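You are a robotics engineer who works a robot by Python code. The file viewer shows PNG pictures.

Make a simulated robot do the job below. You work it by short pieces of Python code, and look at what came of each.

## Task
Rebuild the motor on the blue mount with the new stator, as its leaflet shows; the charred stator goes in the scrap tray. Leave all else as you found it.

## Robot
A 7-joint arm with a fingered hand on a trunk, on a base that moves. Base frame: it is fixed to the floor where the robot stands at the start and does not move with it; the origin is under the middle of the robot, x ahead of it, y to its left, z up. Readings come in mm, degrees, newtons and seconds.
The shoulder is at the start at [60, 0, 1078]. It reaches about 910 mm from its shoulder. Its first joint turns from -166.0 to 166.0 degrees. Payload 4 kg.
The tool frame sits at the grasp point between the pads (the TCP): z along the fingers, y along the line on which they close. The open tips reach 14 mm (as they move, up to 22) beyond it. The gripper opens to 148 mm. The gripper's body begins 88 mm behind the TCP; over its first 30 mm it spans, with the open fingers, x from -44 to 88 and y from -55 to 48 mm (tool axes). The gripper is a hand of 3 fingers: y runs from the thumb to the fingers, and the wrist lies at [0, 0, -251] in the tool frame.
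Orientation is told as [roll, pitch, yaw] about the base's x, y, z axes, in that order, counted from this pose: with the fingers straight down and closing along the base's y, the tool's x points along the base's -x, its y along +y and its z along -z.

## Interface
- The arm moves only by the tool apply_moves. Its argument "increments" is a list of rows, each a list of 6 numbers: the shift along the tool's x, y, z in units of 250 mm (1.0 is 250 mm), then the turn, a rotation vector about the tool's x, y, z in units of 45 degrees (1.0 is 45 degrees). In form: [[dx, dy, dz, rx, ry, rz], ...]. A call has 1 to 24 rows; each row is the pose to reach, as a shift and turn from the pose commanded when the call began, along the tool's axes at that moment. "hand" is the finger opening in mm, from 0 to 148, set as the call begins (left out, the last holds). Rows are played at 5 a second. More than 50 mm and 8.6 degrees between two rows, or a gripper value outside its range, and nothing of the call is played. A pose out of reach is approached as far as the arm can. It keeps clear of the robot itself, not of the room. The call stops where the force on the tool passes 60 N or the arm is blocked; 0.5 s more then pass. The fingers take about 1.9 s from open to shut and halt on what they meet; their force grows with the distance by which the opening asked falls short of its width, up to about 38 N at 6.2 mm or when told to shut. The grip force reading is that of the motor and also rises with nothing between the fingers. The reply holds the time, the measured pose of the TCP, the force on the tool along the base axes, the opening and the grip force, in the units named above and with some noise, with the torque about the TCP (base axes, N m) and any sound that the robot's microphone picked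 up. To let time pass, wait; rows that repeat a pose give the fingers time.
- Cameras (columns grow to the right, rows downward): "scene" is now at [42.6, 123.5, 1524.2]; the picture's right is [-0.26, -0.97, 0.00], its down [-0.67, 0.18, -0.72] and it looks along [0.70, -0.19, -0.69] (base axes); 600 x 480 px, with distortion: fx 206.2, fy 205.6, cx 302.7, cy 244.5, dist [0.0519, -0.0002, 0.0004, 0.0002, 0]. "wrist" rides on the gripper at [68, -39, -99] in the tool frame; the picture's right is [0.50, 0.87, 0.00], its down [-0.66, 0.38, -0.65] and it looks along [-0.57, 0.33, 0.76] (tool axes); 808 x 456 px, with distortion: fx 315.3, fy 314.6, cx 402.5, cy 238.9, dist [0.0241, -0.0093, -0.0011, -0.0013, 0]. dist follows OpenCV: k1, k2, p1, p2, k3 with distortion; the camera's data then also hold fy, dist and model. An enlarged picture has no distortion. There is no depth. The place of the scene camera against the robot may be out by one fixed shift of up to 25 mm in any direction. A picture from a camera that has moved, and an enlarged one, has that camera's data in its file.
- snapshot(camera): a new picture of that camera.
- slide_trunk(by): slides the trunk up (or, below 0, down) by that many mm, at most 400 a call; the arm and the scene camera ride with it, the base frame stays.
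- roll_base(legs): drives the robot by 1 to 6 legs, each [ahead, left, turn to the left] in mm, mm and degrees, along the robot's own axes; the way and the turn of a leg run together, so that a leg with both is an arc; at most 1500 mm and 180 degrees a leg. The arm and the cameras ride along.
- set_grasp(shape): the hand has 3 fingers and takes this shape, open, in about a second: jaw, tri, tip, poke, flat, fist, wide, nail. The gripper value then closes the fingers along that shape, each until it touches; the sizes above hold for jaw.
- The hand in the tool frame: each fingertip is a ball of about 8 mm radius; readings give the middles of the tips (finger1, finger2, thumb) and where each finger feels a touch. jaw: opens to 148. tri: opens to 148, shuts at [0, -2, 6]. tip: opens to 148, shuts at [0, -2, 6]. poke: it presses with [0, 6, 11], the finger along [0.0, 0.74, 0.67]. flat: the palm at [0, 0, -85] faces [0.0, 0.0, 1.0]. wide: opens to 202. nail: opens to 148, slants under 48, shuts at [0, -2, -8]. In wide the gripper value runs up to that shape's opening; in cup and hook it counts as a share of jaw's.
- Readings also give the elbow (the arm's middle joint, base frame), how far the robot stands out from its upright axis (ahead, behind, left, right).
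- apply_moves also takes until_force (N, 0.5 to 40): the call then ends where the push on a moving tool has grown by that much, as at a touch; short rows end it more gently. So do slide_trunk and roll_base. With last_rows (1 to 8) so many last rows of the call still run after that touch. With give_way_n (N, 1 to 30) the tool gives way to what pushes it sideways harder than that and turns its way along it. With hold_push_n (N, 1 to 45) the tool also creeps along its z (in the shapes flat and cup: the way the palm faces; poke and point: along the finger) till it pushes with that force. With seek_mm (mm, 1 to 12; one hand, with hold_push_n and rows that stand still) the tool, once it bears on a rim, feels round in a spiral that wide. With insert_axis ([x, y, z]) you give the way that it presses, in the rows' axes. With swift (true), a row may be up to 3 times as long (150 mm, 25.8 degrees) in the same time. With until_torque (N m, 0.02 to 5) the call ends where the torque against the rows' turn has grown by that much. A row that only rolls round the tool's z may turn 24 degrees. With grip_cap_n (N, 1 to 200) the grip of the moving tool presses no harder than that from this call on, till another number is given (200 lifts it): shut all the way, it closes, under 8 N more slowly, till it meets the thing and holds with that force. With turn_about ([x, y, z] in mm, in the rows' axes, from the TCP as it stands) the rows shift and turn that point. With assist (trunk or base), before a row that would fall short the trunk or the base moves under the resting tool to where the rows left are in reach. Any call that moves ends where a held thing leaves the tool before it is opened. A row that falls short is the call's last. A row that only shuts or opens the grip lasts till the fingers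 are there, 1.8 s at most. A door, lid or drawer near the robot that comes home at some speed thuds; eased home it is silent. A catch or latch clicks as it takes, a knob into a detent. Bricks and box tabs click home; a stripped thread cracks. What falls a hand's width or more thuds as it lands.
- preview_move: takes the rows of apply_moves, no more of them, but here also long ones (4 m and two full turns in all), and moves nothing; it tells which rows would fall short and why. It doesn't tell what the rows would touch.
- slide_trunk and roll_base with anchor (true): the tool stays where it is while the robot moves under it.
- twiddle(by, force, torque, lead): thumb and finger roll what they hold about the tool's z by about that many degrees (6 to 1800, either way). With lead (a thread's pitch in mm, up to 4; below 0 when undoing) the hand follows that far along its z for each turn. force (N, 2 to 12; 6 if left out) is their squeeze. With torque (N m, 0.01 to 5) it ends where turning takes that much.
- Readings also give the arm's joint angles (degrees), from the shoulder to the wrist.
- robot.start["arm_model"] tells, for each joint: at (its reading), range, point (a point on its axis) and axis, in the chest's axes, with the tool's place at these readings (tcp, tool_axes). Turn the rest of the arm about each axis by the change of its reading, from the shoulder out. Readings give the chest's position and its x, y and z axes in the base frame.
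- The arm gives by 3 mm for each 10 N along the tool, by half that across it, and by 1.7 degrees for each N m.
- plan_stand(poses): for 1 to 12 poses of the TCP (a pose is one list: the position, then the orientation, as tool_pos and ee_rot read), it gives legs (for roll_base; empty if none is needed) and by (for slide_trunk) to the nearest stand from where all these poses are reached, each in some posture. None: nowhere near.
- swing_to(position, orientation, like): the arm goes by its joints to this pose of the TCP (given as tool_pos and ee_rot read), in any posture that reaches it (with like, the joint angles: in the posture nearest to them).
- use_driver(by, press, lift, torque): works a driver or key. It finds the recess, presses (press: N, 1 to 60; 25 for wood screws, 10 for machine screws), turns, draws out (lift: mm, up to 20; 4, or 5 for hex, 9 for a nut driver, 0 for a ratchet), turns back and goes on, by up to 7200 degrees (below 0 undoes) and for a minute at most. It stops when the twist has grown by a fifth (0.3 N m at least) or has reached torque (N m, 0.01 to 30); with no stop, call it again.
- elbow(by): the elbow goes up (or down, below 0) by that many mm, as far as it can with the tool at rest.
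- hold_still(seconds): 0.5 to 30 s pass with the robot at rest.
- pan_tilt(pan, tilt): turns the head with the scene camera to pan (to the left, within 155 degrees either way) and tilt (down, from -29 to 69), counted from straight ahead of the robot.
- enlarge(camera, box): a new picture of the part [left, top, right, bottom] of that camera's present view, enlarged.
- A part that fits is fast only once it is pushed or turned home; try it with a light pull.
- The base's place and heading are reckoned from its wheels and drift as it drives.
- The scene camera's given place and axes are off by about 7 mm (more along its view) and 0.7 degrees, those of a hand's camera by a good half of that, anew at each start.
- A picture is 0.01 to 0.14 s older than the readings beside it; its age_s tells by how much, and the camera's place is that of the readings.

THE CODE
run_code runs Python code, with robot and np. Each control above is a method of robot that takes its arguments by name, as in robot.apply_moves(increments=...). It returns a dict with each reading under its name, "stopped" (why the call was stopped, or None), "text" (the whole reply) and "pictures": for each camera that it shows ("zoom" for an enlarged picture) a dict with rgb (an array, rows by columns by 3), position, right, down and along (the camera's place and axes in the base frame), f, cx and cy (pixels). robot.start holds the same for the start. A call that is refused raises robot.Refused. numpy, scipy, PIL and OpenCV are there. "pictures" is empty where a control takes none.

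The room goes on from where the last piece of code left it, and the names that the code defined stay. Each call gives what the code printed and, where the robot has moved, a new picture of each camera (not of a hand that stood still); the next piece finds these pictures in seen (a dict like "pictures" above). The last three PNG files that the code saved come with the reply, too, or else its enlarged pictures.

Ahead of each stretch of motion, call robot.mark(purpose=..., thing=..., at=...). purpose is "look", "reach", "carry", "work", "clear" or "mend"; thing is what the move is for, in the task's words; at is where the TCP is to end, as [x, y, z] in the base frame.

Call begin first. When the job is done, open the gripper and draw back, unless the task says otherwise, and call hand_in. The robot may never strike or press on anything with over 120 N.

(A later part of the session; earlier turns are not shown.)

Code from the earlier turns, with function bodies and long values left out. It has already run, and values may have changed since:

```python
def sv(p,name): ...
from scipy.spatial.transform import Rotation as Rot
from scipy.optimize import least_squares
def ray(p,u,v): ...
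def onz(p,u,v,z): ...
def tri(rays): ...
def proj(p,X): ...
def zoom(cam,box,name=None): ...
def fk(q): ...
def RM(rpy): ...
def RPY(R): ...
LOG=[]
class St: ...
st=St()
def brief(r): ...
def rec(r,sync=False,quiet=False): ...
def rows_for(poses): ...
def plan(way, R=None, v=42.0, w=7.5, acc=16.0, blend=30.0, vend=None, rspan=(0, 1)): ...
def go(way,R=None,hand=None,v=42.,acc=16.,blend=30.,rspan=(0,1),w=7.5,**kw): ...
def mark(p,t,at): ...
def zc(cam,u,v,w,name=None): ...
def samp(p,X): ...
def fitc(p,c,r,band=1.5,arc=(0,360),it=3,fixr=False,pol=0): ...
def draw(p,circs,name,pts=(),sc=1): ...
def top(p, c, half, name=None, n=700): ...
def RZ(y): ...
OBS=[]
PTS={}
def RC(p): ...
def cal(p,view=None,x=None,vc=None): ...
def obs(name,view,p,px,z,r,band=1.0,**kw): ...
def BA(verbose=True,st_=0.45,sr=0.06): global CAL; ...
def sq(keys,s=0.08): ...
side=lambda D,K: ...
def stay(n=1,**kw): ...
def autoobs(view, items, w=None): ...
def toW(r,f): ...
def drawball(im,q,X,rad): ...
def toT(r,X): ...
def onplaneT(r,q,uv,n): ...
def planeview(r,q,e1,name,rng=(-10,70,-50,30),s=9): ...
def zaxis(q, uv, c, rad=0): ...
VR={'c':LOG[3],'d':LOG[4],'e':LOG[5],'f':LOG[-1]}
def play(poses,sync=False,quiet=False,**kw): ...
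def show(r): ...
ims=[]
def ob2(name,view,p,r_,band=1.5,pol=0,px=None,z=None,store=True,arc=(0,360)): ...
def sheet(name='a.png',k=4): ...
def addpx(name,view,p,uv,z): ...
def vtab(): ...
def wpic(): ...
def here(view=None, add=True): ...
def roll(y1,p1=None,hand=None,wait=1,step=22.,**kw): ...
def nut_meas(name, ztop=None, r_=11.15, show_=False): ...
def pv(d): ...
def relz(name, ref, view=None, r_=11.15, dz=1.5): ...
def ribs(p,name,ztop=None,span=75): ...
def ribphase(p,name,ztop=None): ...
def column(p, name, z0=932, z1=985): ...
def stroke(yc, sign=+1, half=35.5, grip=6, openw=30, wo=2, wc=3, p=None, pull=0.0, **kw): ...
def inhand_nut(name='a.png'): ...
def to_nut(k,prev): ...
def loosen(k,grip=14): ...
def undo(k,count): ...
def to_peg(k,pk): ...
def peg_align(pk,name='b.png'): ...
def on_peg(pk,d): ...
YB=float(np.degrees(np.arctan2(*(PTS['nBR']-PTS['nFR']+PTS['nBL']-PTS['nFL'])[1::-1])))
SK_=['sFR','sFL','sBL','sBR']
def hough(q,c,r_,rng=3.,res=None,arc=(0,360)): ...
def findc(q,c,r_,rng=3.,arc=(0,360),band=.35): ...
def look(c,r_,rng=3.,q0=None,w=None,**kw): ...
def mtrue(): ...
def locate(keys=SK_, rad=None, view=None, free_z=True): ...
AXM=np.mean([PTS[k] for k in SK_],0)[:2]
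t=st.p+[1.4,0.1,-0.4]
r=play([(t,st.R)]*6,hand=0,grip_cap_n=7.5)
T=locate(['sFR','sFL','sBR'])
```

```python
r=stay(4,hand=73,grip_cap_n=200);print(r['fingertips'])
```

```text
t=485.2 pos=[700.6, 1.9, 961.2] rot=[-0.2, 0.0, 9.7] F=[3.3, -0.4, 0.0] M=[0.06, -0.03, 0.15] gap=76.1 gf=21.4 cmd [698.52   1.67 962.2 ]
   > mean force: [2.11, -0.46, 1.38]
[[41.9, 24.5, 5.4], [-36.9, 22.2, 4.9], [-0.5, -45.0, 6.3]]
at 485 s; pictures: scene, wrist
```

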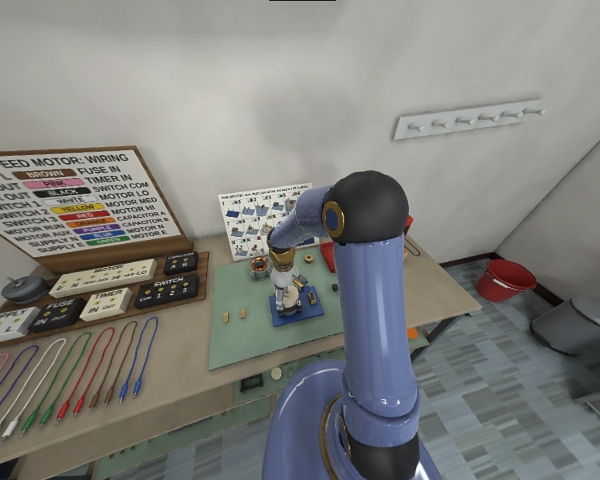

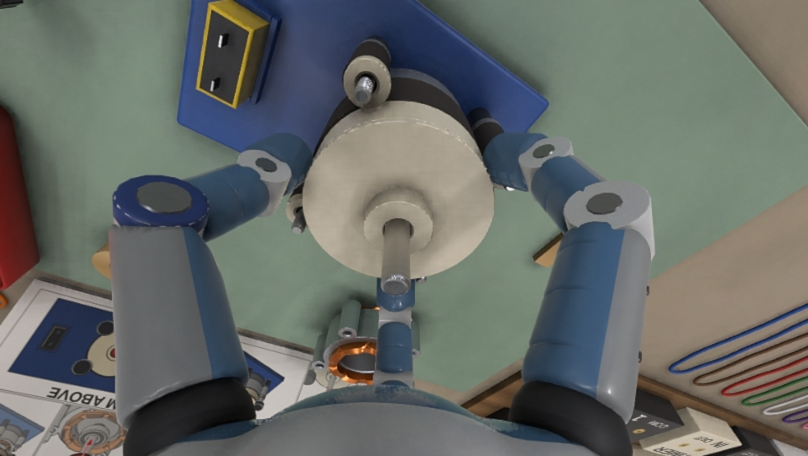

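```python
BLKC=np.array([685.6,196.5])
mark('carry','front cover',[*BLKC,897])
r=go(st.p+[0.8,0,26],v=4,acc=4,until_force=9);print(r['fingertips'])
zc('wrist',394,170,420,'a.png');zc('scene',288,298,60,'b.png');
```

```text
t=487.3 pos=[701.8, 1.9, 989.4] rot=[-0.1, 0.0, 9.4] F=[0.5, 0.0, -0.3] M=[0.0, -0.01, -0.01] gap=73.4 gf=4.4 cmd [699.32   1.67 988.2 ]
   > touch: [[36.7, 20.7, 5.2], [-30.8, 17.7, 5.1], [1.0, -40.5, 5.6]]
[[41.3, 24.4, 5.9], [-36.6, 21.1, 6.0], [0.0, -45.2, 6.4]]
at 487 s; pictures: scene, wrist, a.png, b.png
```

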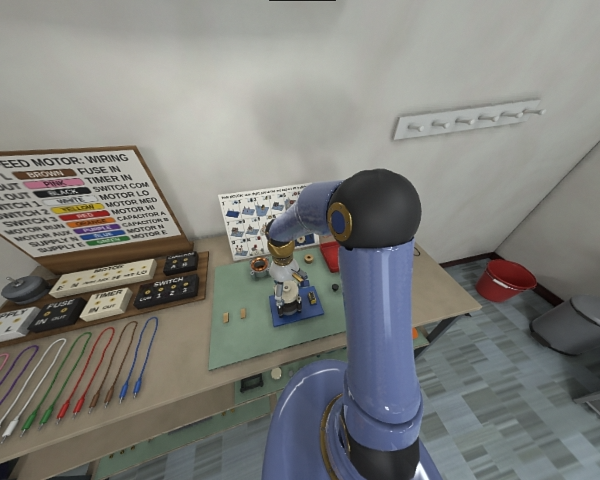

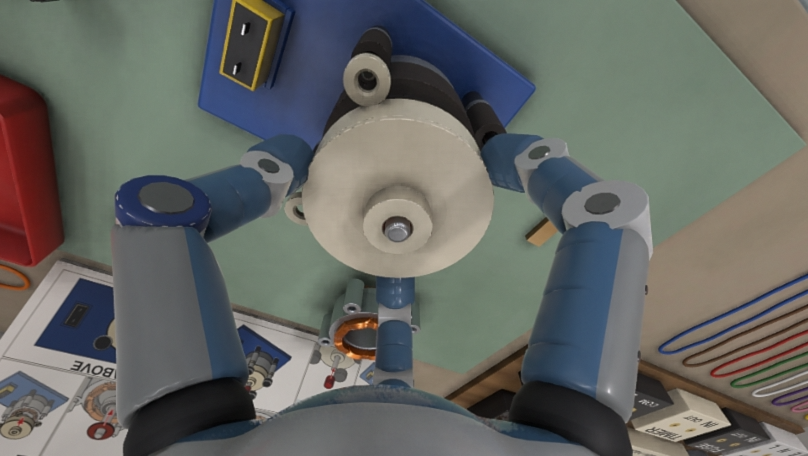

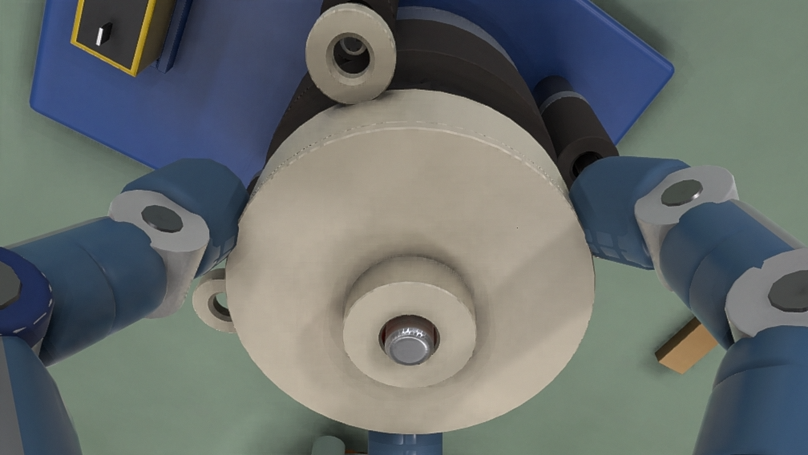

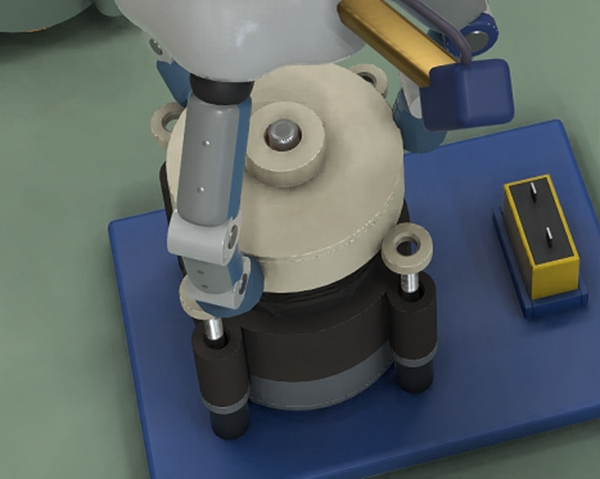

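```python
r=go(st.p+[-0.5,0,46],hand=0,grip_cap_n=10,v=5,acc=5,until_force=6);print(r['fingertips'])
SH_UP=st.p.copy()
zc('wrist',394,120,300,'a.png');zc('scene',288,294,60,'b.png');
```

```text
t=489.9 pos=[700.4, 1.8, 1034.0] rot=[-0.1, 0.0, 9.4] F=[0.3, 1.2, -0.9] M=[0.02, 0.01, -0.01] gap=72.2 gf=9.9 cmd [ 698.82    1.67 1034.2 ]
   > touch: [[35.9, 21.8, 4.7], [-30.7, 17.2, 5.5], [1.4, -38.5, 5.2]]
[[39.7, 23.5, 6.5], [-35.0, 20.3, 5.8], [-0.4, -44.1, 6.3]]
at 490 s; pictures: scene, wrist, a.png, b.png
```

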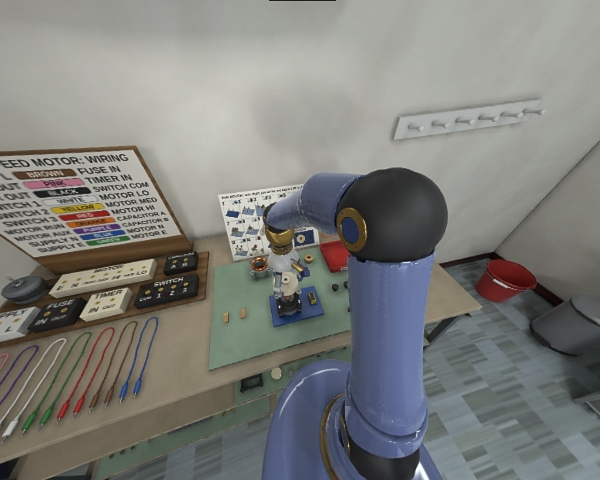

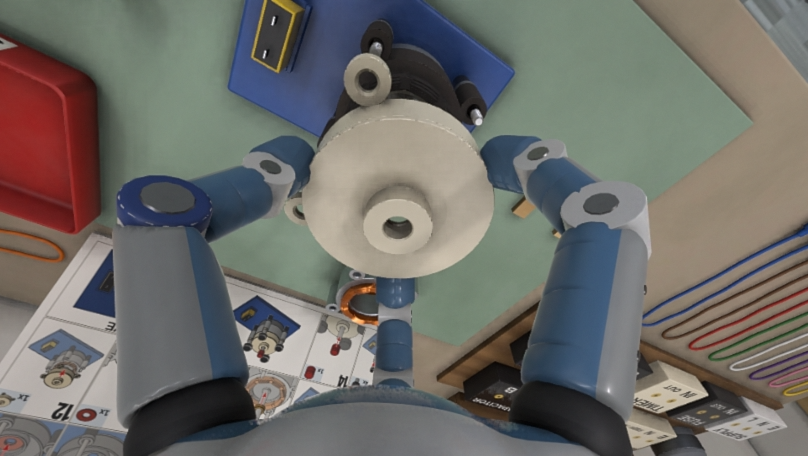

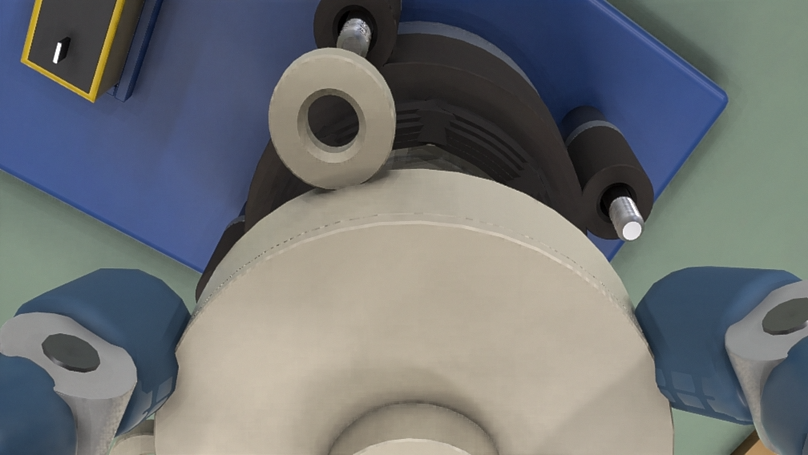

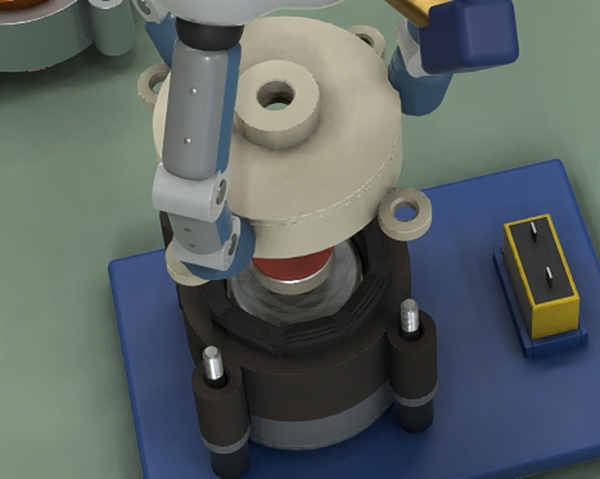

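```python
st.p=st.p+[1.2,0,0]
t=BLKC+[2.8,0.2]
r=go([[700,30,1040],[t[0],t[1]-20,1020],[*t,985],[*t,918]],blend=50,v=36,acc=12);print(here())
zc('wrist',394,170,420,'a.png');zc('scene',236,310,60,'b.png');
```

```text
t=492.5 pos=[687.6, 198.0, 918.2] rot=[0.1, 0.0, 9.4] F=[0.0, -0.3, -0.6] M=[0.01, 0.02, 0.02] gap=72.1 gf=9.6 cmd [688.4 196.7 918. ]
   > touch: [[36.9, 21.0, 5.2], [-31.4, 17.7, 5.4], [0.7, -39.3, 5.9]]
[688.21 198.78 918.51]
at 493 s; pictures: scene, wrist, a.png, b.png
```

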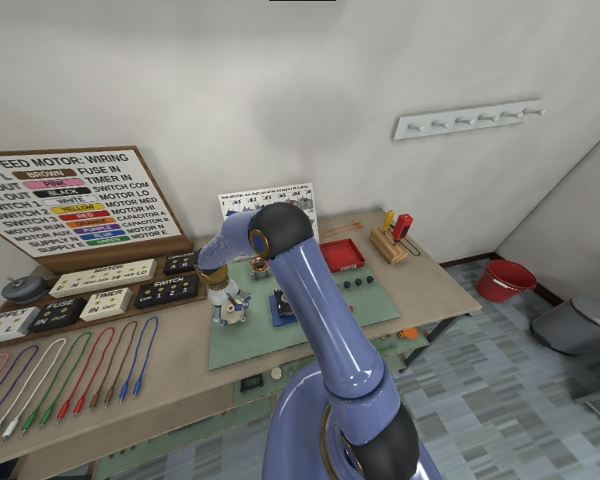

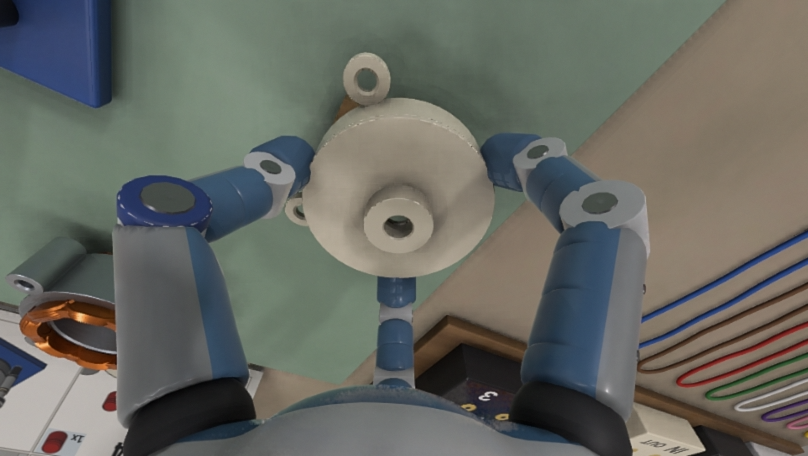

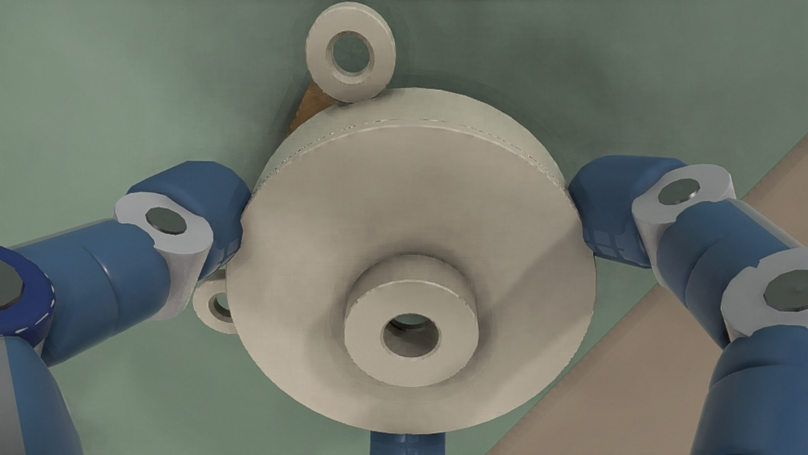

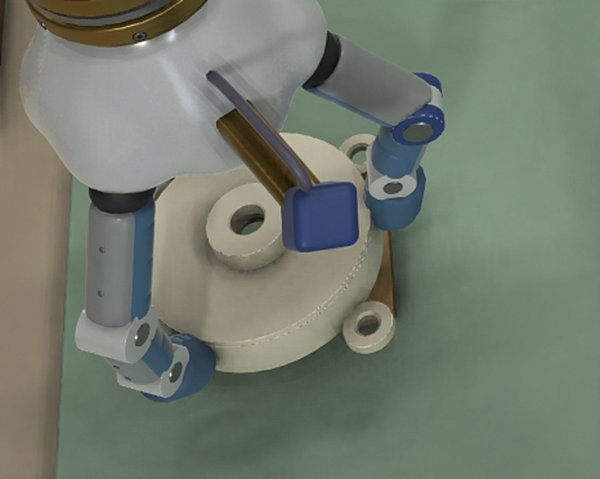

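```python
p=zc('wrist',360,110,135);q=cal(p)
T=here();cs=T+RM(st.last['ee_rot'])@np.array([2.9,0.6,0]);print('cover centre',cs)
u=np.array([np.cos(np.radians(YB)),np.sin(np.radians(YB)),0]);v=np.array([-u[1],u[0],0]);Bc=np.r_[BLKC,875]
draw(q,[],'a.png',pts=[Bc-17.5*u-37.5*v,Bc-17.5*u-37.5*v-[0,0,9],Bc+0*u-37.5*v]);
```

```text
cover centre [685.25 198.9  918.51]
at 493 s; pictures: a.png
```

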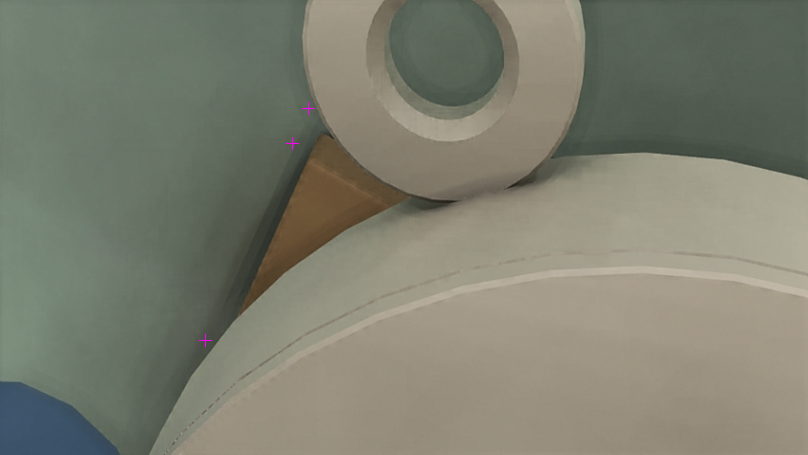

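```python
t=st.p+[0.8,-0.2,0]
r=go([t[0],t[1],890],v=4,acc=4,until_force=2.5);SHPOSE=st.p.copy();print(here())
if r['stopped'] and 893<st.p[2]<901:
    SHIN=zc('wrist',394,170,420)
    mark('clear','front cover',st.p+[0,0,50]);stay(2,hand=96)
    SHOUT=zc('wrist',394,170,420,'a.png');VR['n']=LOG[-1]
    p=st.p.copy();r=go(p+[0,0,40],v=25,quiet=True)
    mark('reach','rotor',[*AXM,994])
    r=go([[p[0],p[1]-25,1020],[697,60,1045],[*AXM,1040],[*AXM,1022]],hand=40,blend=40);print(here())
    zc('wrist',394,170,330,'b.png');zc('scene',288,294,60,'c.png');
```

```text
t=494.8 pos=[688.3, 195.7, 897.5] rot=[0.1, 0.0, 9.4] F=[-0.5, 0.6, 0.0] M=[0.0, 0.02, -0.01] gap=71.7 gf=9.9 cmd [688.99 196.55 897.51]
   > touch: [[36.0, 21.7, 5.5], [-31.0, 17.5, 5.4], [1.0, -39.9, 5.6]] | stopped in row 9: the force on the tool changed by as much as was asked; the commanded pose now lies on the row's line, as far along as the tool got
[688.02 196.24 896.64]
t=496.4 pos=[688.3, 195.9, 897.3] rot=[0.1, -0.1, 9.4] F=[0.7, -0.5, 0.3] M=[0.02, -0.04, 0.0] gap=96.5 gf=0.0 cmd [688.99 196.55 897.51]
   > mean force: [-0.03, 0.02, 0.23]
t=499.7 pos=[696.9, 1.9, 1019.8] rot=[0.2, 0.0, 9.4] F=[-0.5, -0.6, 0.1] M=[0.02, 0.01, -0.01] gap=39.2 gf=0.0 cmd [ 697.12    1.57 1022.  ]
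[ 696.83    1.67 1020.69]
at 500 s; pictures: scene, wrist, a.png, b.png, c.png
```

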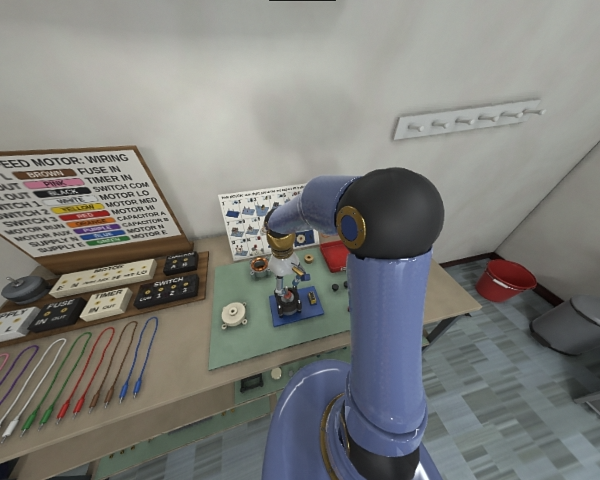

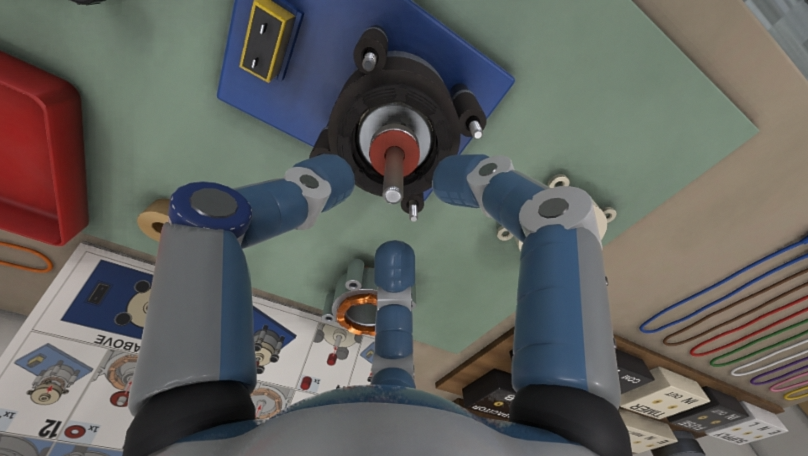

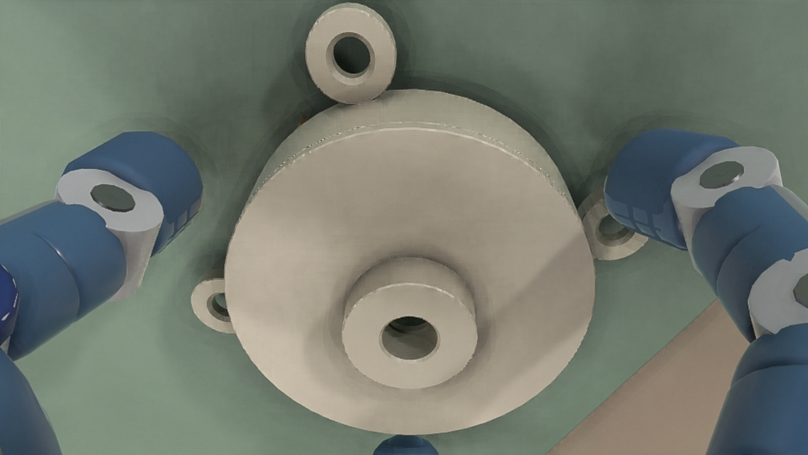

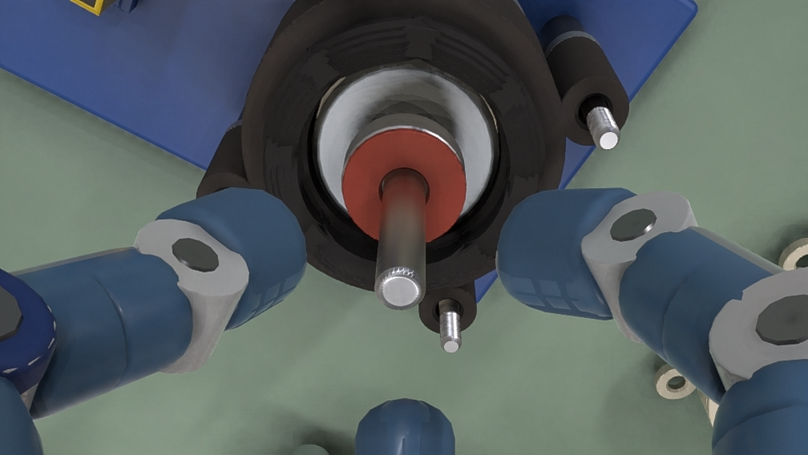

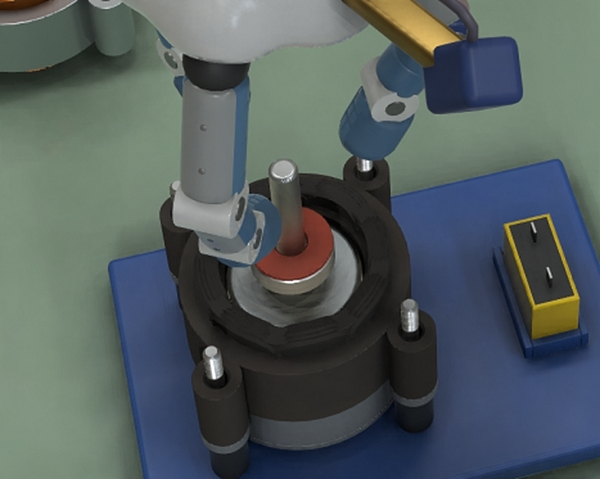

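```python
VR['o']=LOG[-1];T=locate(['sFR','sFL','sBL'],view='o')
def vq(p): return cal(p,vc=st.vc)
def look2(c,r_,rng=3.,w=None,**kw):
    q0=vq(wpic());uv=proj(q0,np.array(c,float))[0];d=(np.array(c)-q0['position'])@q0['along']
    p=zc('wrist',*uv,w or max(135,315*r_/d*4.6));f=findc(vq(p),np.array(c,float),r_,rng,**kw);f['raw']=p;print('   ',f['c'],'r %.2f'%f['r'],f['inl']);return f
f=look2([*AXM,1000.5],3.3);f2=look2([*AXM,958],13,rng=4,band=.8)
q=vq(f['raw']);print(zaxis(q,f['uv'],AXM),zaxis(vq(f2['raw']),f2['uv'],AXM));sheet(k=5)
```

```text
sFR [-3.02 -1.28] r 1.95 98 True
  sFL [0.36 0.15] r 1.97 120 True
  sBL [0.57 0.15] r 1.97 120 True
 shift [ 2.43  1.42 -3.   -0.18  0.05  0.6 ] cost 359.4 TCP [ 699.23    3.01 1017.98] cmd [ 697.12    1.57 1022.  ]
    [ 698.28    2.47 1000.5 ] r 3.29 119
    [696.74   1.61 958.  ] r 13.14 53
[ 697.1     1.59 1002.77] [696.96   1.77 957.42]
at 500 s; pictures: a.png
```

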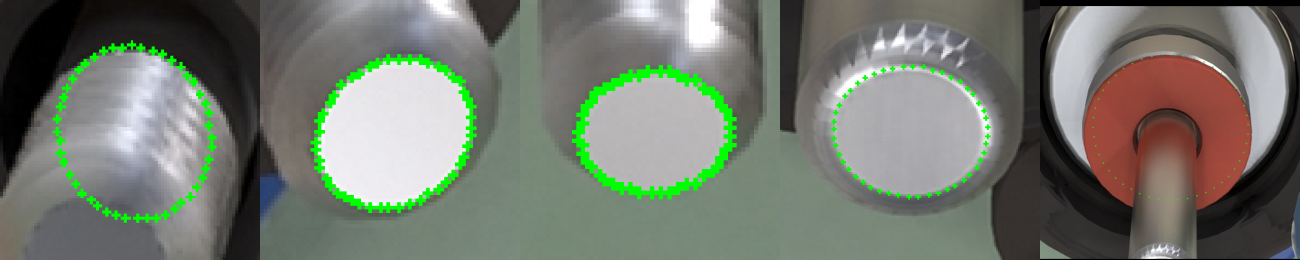

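```python
OBS[:]=[o for o in OBS if not(o[1]=='o')]
T=locate(['sFL','sBL'],view='o');f=look2([*AXM,1000.5],3.3);print(zaxis(vq(f['raw']),f['uv'],AXM));ims.clear()
c=f['c'][:2];print(c-T[:2])
```

```text
sFL [0.36 0.15] r 1.97 120 True
  sBL [0.57 0.15] r 1.97 120 True
 shift [-0.27  0.06 -0.42 -0.    0.01  0.01] cost 0.3 TCP [ 696.53    1.65 1020.56] cmd [ 697.12    1.57 1022.  ]
    [ 697.67    1.88 1000.5 ] r 3.33 119
[ 697.16    1.51 1001.46]
[1.14 0.22]
at 500 s; pictures: 542_zoom.png, 543_zoom.png, 545_zoom.png
```

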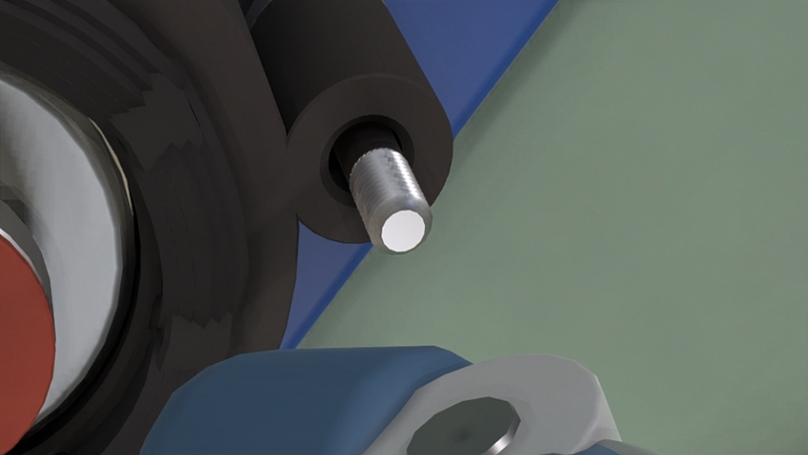

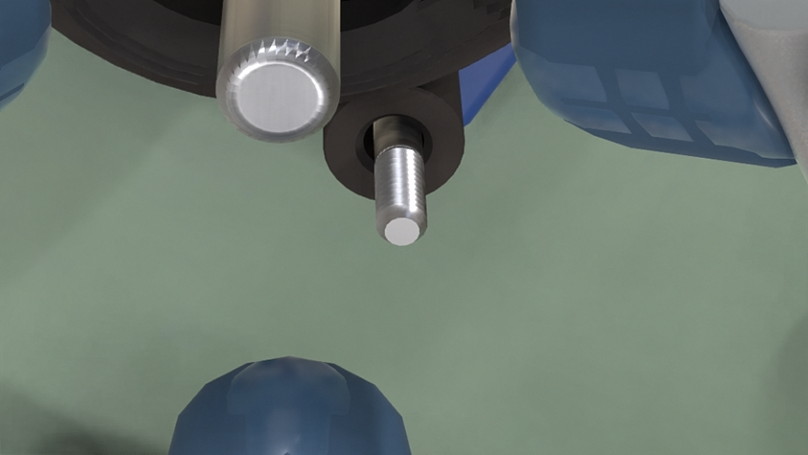

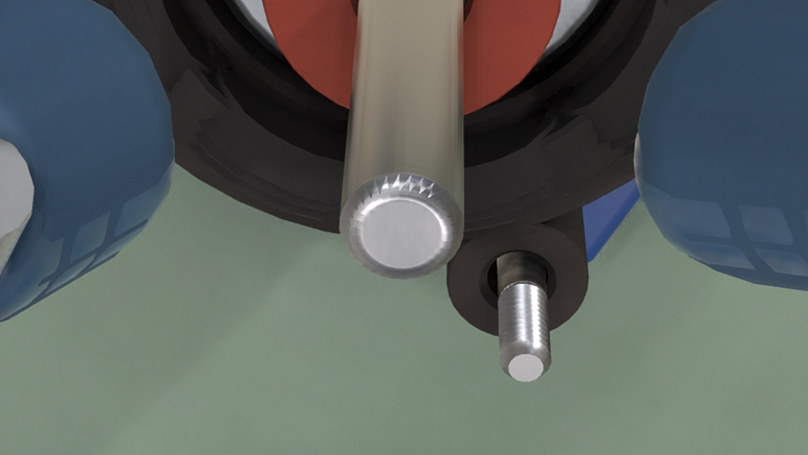

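```python
st.p=np.r_[T[:2],T[2]+0.3];g=AXM+[0.1,-0.6]
r=go([[*g,1010],[*g,988]],hand=26,v=6,acc=5,until_force=4,blend=3)
r=stay(1,hand=0,grip_cap_n=14,quiet=True);r=stay(2);print(r['fingertips'],here())
zc('wrist',394,200,200,'a.png');
```

```text
t=501.7 pos=[697.3, 0.8, 989.0] rot=[0.1, -0.1, 9.4] F=[0.0, -1.0, 0.1] M=[0.01, 0.01, -0.03] gap=25.7 gf=0.1 cmd [697.22   0.97 988.  ]
t=504.4 pos=[699.4, -3.1, 993.5] rot=[0.0, 0.0, 9.3] F=[2.0, -7.8, 3.2] M=[0.16, 0.09, 0.02] gap=0.5 gf=14.2 cmd [699.4  -3.1 993.5]
   > mean force: [4.05, -6.66, 6.6] | stopped in row 2: the held thing left the tool; the commanded pose is now the measured one
[[6.9, 1.0, 5.0], [-6.8, 1.1, 5.0], [-0.2, -4.7, 4.1]] [698.56  -3.06 992.22]
at 505 s; pictures: scene, wrist, a.png
```

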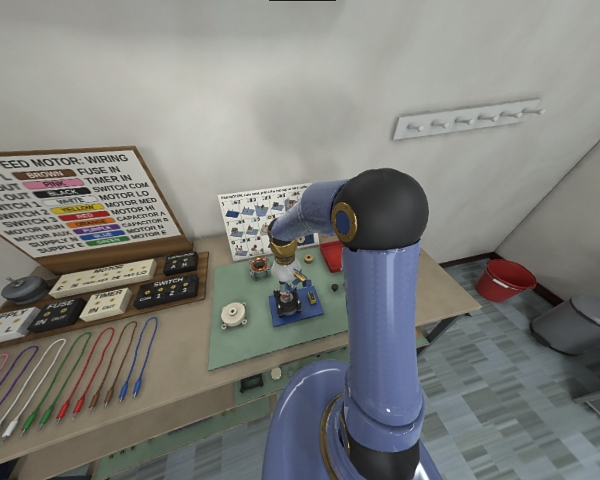

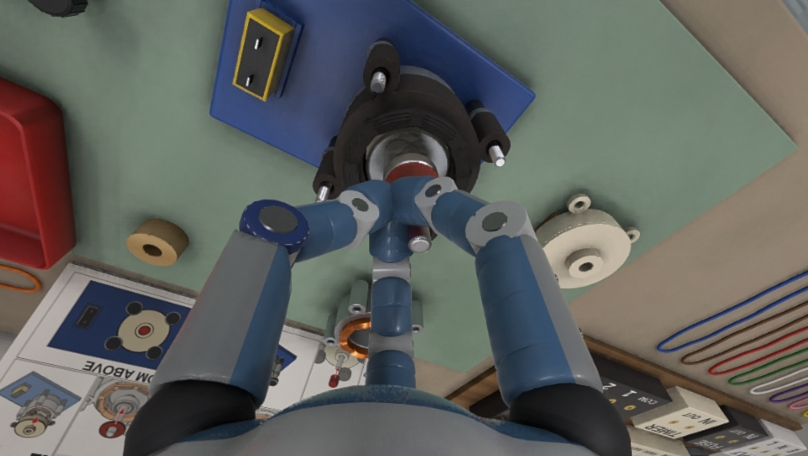

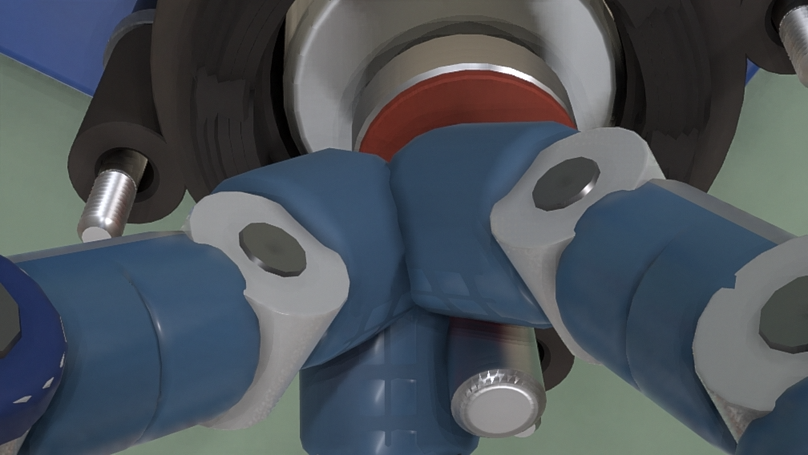

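```python
print(LOG[-2]['text'])
mark('mend','rotor',[*AXM,988])
r=play([(st.p,st.R)]*2+[(st.p+[-1,2,-2],RZ(9.3)),(np.r_[AXM,988.5],RZ(9.2))],hand=26);print(r['fingertips'])
T=locate(['sFL','sBL','sBR']);f=look2([*AXM,1001.3],3.3);sheet();print(f['c'][:2]-T[:2])
zc('wrist',394,200,260,'b.png');zc('scene',288,294,50,'c.png');
```

```text
clock: 503.4
tool_pos: [698.5, -0.2, 993.1]
ee_rot: [0.1, -0.2, 9.3]
contact_force: [1.3, -0.9, 2.1]
mean force: [0.23, -0.16, 1.78]
moment: [0.06, 0.35, 0.06]
finger_gap: 7.0
gripper_force: 14.0
shape: tip
fingertips: [[10.4, 2.6, 4.8], [-7.0, 2.7, 2.7], [0.3, -5.4, 3.3]]
touch: [[5.9, 3.8, 7.6], [-2.5, 3.5, 8.2], [0.8, -2.3, 2.4]]
joint angles: [7.3, 19.8, 20.3, 116.3, -9.4, 45.3, -71.3]
elbow: [470.6, -114.7, 1445.2]
joints allow a turn about the tool's z of: [310.0, -150.0]
trunk travel left (down, up): [-575.0, 15.0]
robot x, y, heading: [264.5, -143.2, 9.1]
stands out: [504.0, 324.0, 319.0, 296.0]
chest position: [265.2, -144.2, 1140.1]
chest axes: [[0.9865, 0.1639, 0.0008], [-0.1639, 0.9865, 0.0006], [-0.0007, -0.0007, 1.0]]
head pan, tilt: [-15.0, 43.8]
t=507.5 pos=[696.8, 4.1, 987.0] rot=[0.1, 0.0, 9.4] F=[0.5, 0.3, 0.3] M=[-0.02, 0.0, 0.0] gap=26.0 gf=0.2 cmd [697.12   1.57 988.5 ]
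[[18.7, 9.9, 6.2], [-18.0, 10.3, 5.8], [0.0, -20.7, 5.3]]
  sFL [-0.3  2. ] r 1.96 120 True
  sBL [-0.55  2.23] r 1.97 101 True
  sBR [ 2.9  -1.57] r 1.99 95 True
 shift [ 1.64  0.84 -5.57  0.28 -0.15 -0.14] cost 451.1 TCP [699.51   6.06 980.6 ] cmd [697.12   1.57 988.5 ]
    [ 697.37    0.77 1001.3 ] r 3.33 102
[-2.13 -5.29]
at 508 s; pictures: scene, wrist, a.png, b.png, c.png
```

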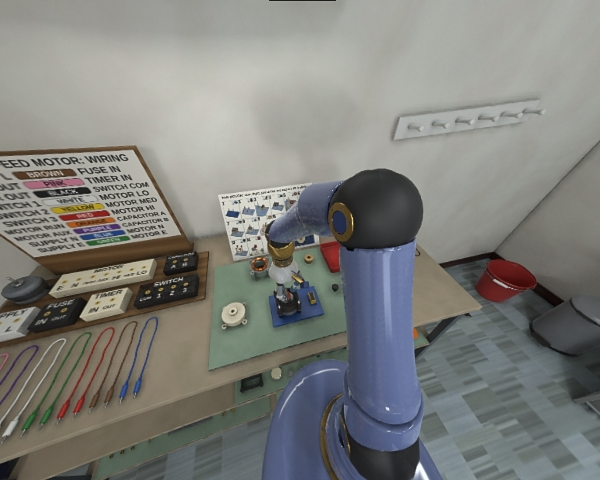

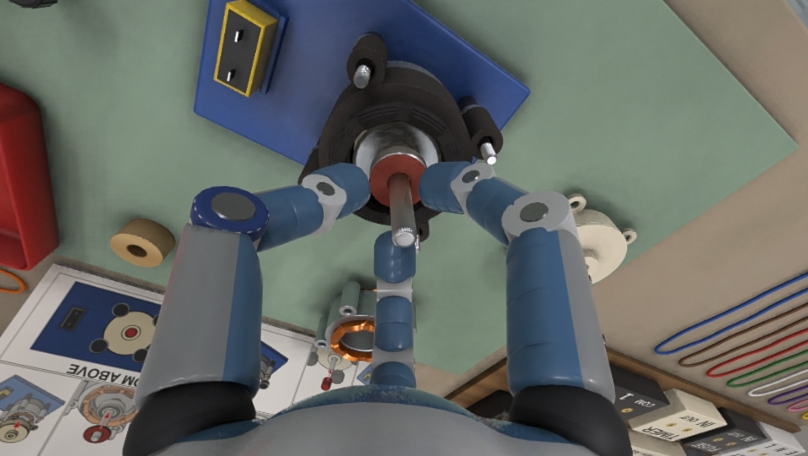

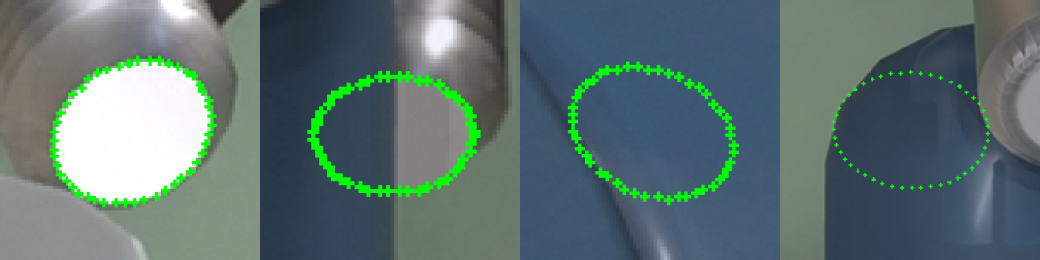

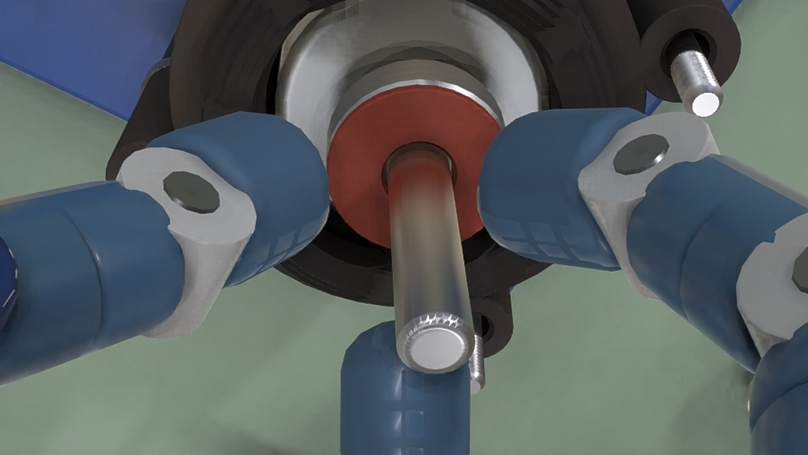

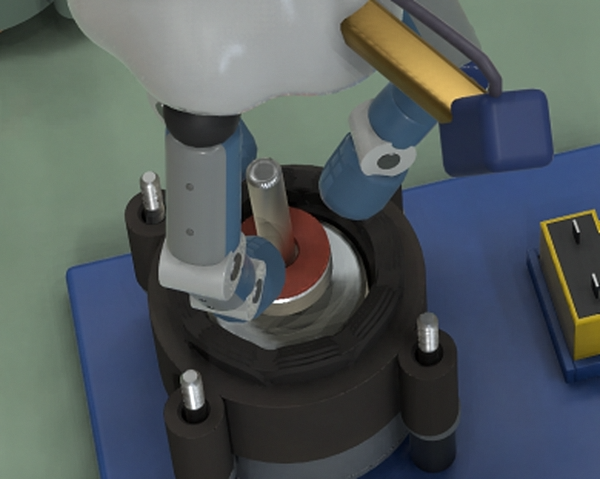

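```python
def contrast(f):
    q=f['p'];c=f['c'];th=np.linspace(0,2*np.pi,60,endpoint=False);e=np.stack([np.cos(th),np.sin(th),0*th],1);d=max(.2,f['r']*.04)
    I=samp(q,np.stack([c+e*(f['r']-d),c+e*(f['r']+d)]));return float(np.nanmedian(np.linalg.norm(I[0]-I[1],axis=1)))
def locate(keys=SK_,rad=None,view=None,rng=3.,quiet=False):
    base=wpic();q0=cal(base);F={};RAD={'ring':19.95,'eFR':4.6,'eFL':4.6,'eBL':4.6,'eBR':4.6};RAD.update(rad or {})
    for k in keys:
        r_=RAD.get(k,1.96);f=look(PTS[k],r_,rng,q0=q0)
        if f is None: continue
        ct=contrast(f);ok=f['inl']>75 and abs(f['r']-r_)<.2 and ct>14
        if not quiet: print(' ',k,(f['c']-PTS[k])[:2],'r %.2f'%f['r'],f['inl'],'ct %.0f'%ct,ok)
        if ok: F[k]=f
    o=q0['position']
    def res(x,K):
        out=[x[:3]/1.0,x[3:]/.08];Rv=Rot.from_rotvec(np.radians(x[3:])).as_matrix()
        for k in K:
            d=Rv@(F[k]['c']-o);P=o+x[:3];out.append(((P+d*(PTS[k][2]-P[2])/d[2])-PTS[k])[:2]/(.12 if k[0]=='s' else .5))
        return np.concatenate(out)
    K=list(F);s=least_squares(res,np.zeros(6),args=(K,))
    while 2*s.cost>30 and len(K)>1:
        s,K=min([(least_squares(res,np.zeros(6),args=([j for j in K if j!=k],)),[j for j in K if j!=k]) for k in K],key=lambda a:a[0].cost)
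    if view:
        for k in K: OBS.append((k,view,F[k]['raw'],F[k]['uv']))
    x=s.x;T=o+x[:3]-RM(st.last['ee_rot'])@mtrue();st.vc=x;st.T=T
    print(' used',K,'shift',x,'cost %.1f'%(2*s.cost),'TCP',T,'cmd',st.p);return T
T=locate(['sFR','sFL','ring','eFR','eBR'])
T=locate(['sFR','sFL'],quiet=True)
f=look2([696,7,1001.3],3.3,rng=4);f2=look2([697,3.5,957.4],14,rng=4,band=.5);sheet(k=5);print(f['c'][:2]-T[:2])
```

```text
sFR [-0.02  2.22] r 1.97 118 ct 22 True
  sFL [-0.31  2.  ] r 1.96 120 ct 230 True
  ring [-0.09  1.21] r 19.79 120 ct 56 True
  eFR [-0.47  0.58] r 4.60 105 ct 101 True
  eBR [-0.79  0.56] r 4.59 108 ct 99 True
 used ['sFR', 'sFL', 'ring', 'eFR', 'eBR'] shift [ 0.11 -2.39  0.07  0.1  -0.03  0.08] cost 21.6 TCP [697.97   2.83 986.24] cmd [697.12   1.57 988.5 ]
 used ['sFR', 'sFL'] shift [ 0.05 -2.11  0.28 -0.01  0.   -0.07] cost 7.6 TCP [697.91   3.11 986.45] cmd [697.12   1.57 988.5 ]
    [ 692.92    5.36 1001.3 ] r 3.37 120
    [694.26   3.33 957.4 ] r 14.03 76
[-4.99  2.25]
at 508 s; pictures: a.png
```

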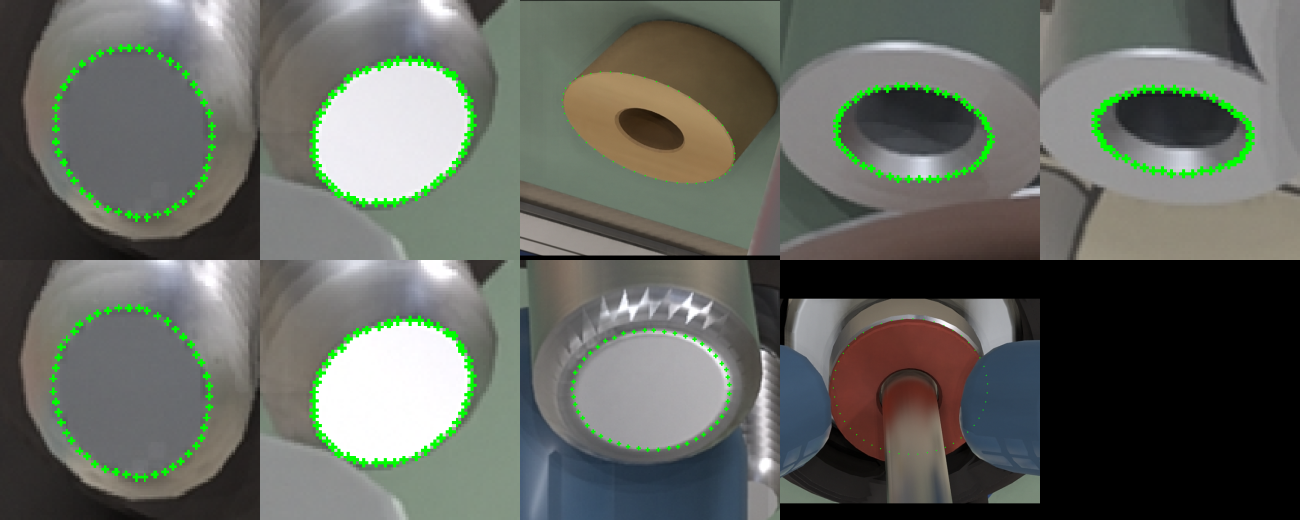

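```python
st.p=np.r_[T[:2],987.0];t=np.array([695.2,3.0,988.])
mark('reach','rotor',t)
r=play([(t,st.R)]*2,quiet=True)
r=stay(1,hand=0,grip_cap_n=5);print(r['fingertips'])
zc('wrist',394,200,200,'a.png');
```

```text
t=509.8 pos=[691.9, 4.6, 990.7] rot=[0.1, 0.0, 9.4] F=[-9.3, 0.7, 11.2] M=[-0.03, 0.14, -0.03] gap=3.4 gf=4.2 cmd [695.2   3.  988. ]
   > mean force: [-0.9, 0.2, 3.14]
[[4.3, 2.3, 5.2], [-4.6, 5.8, 6.3], [0.6, -8.8, 5.1]]
at 510 s; pictures: scene, wrist, a.png
```

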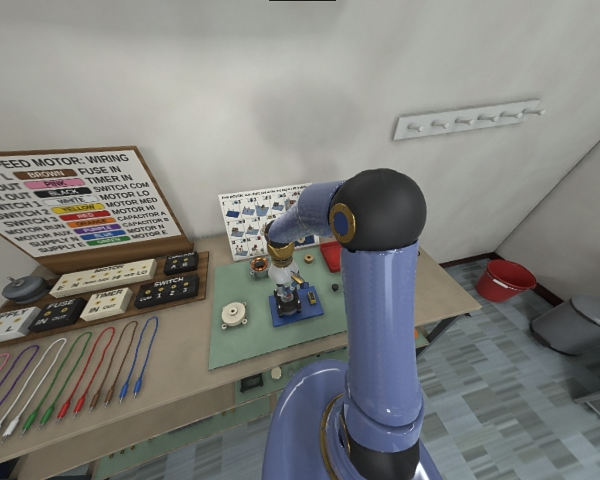

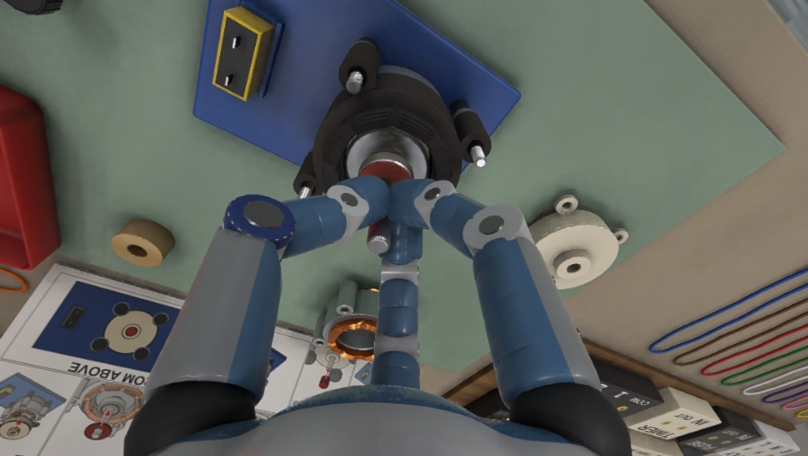

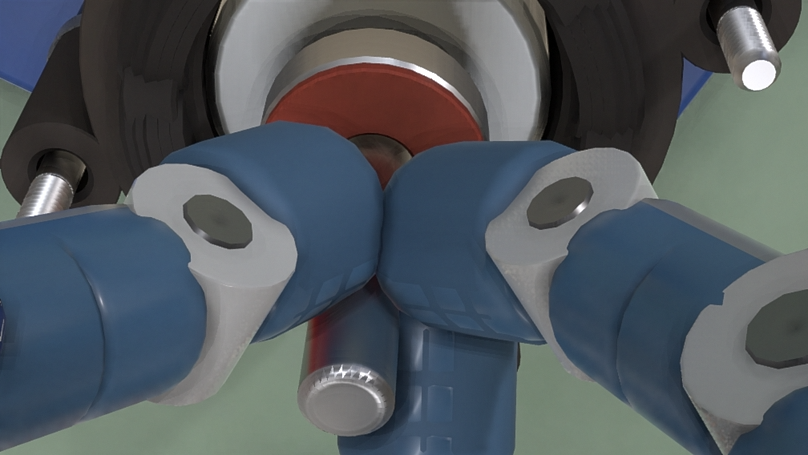

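```python
mark('mend','rotor',[*AXM,988])
r=stay(3,hand=24,grip_cap_n=200);print(r['fingertips'])
T=locate(['sFR','sFL'],quiet=True)
f=look2([697,2,1001.3],3.3,rng=7,w=150);f2=look2([697,2,957.4],14,rng=4,band=.5);sheet(k=4);print(f['c'][:2]-T[:2])
zc('wrist',394,200,260,'b.png');
```

```text
t=512.1 pos=[691.3, 5.6, 989.4] rot=[0.1, 0.0, 9.4] F=[0.3, -0.4, -0.6] M=[-0.02, 0.0, 0.02] gap=23.2 gf=0.1 cmd [695.2   3.  988. ]
   > mean force: [-1.7, 0.25, 0.82]
[[16.7, 10.0, 5.3], [-16.8, 9.4, 5.5], [-0.3, -20.1, 6.3]]
 used ['sFR'] shift [ 0.2  -1.46 -0.01 -0.02 -0.   -0.01] cost 2.3 TCP [690.27   4.68 989.06] cmd [695.2   3.  988. ]
    [ 702.37    1.04 1001.3 ] r 3.25 107
    [699.91   1.27 957.4 ] r 14.09 75
[12.11 -3.63]
at 512 s; pictures: scene, wrist, a.png, b.png
```

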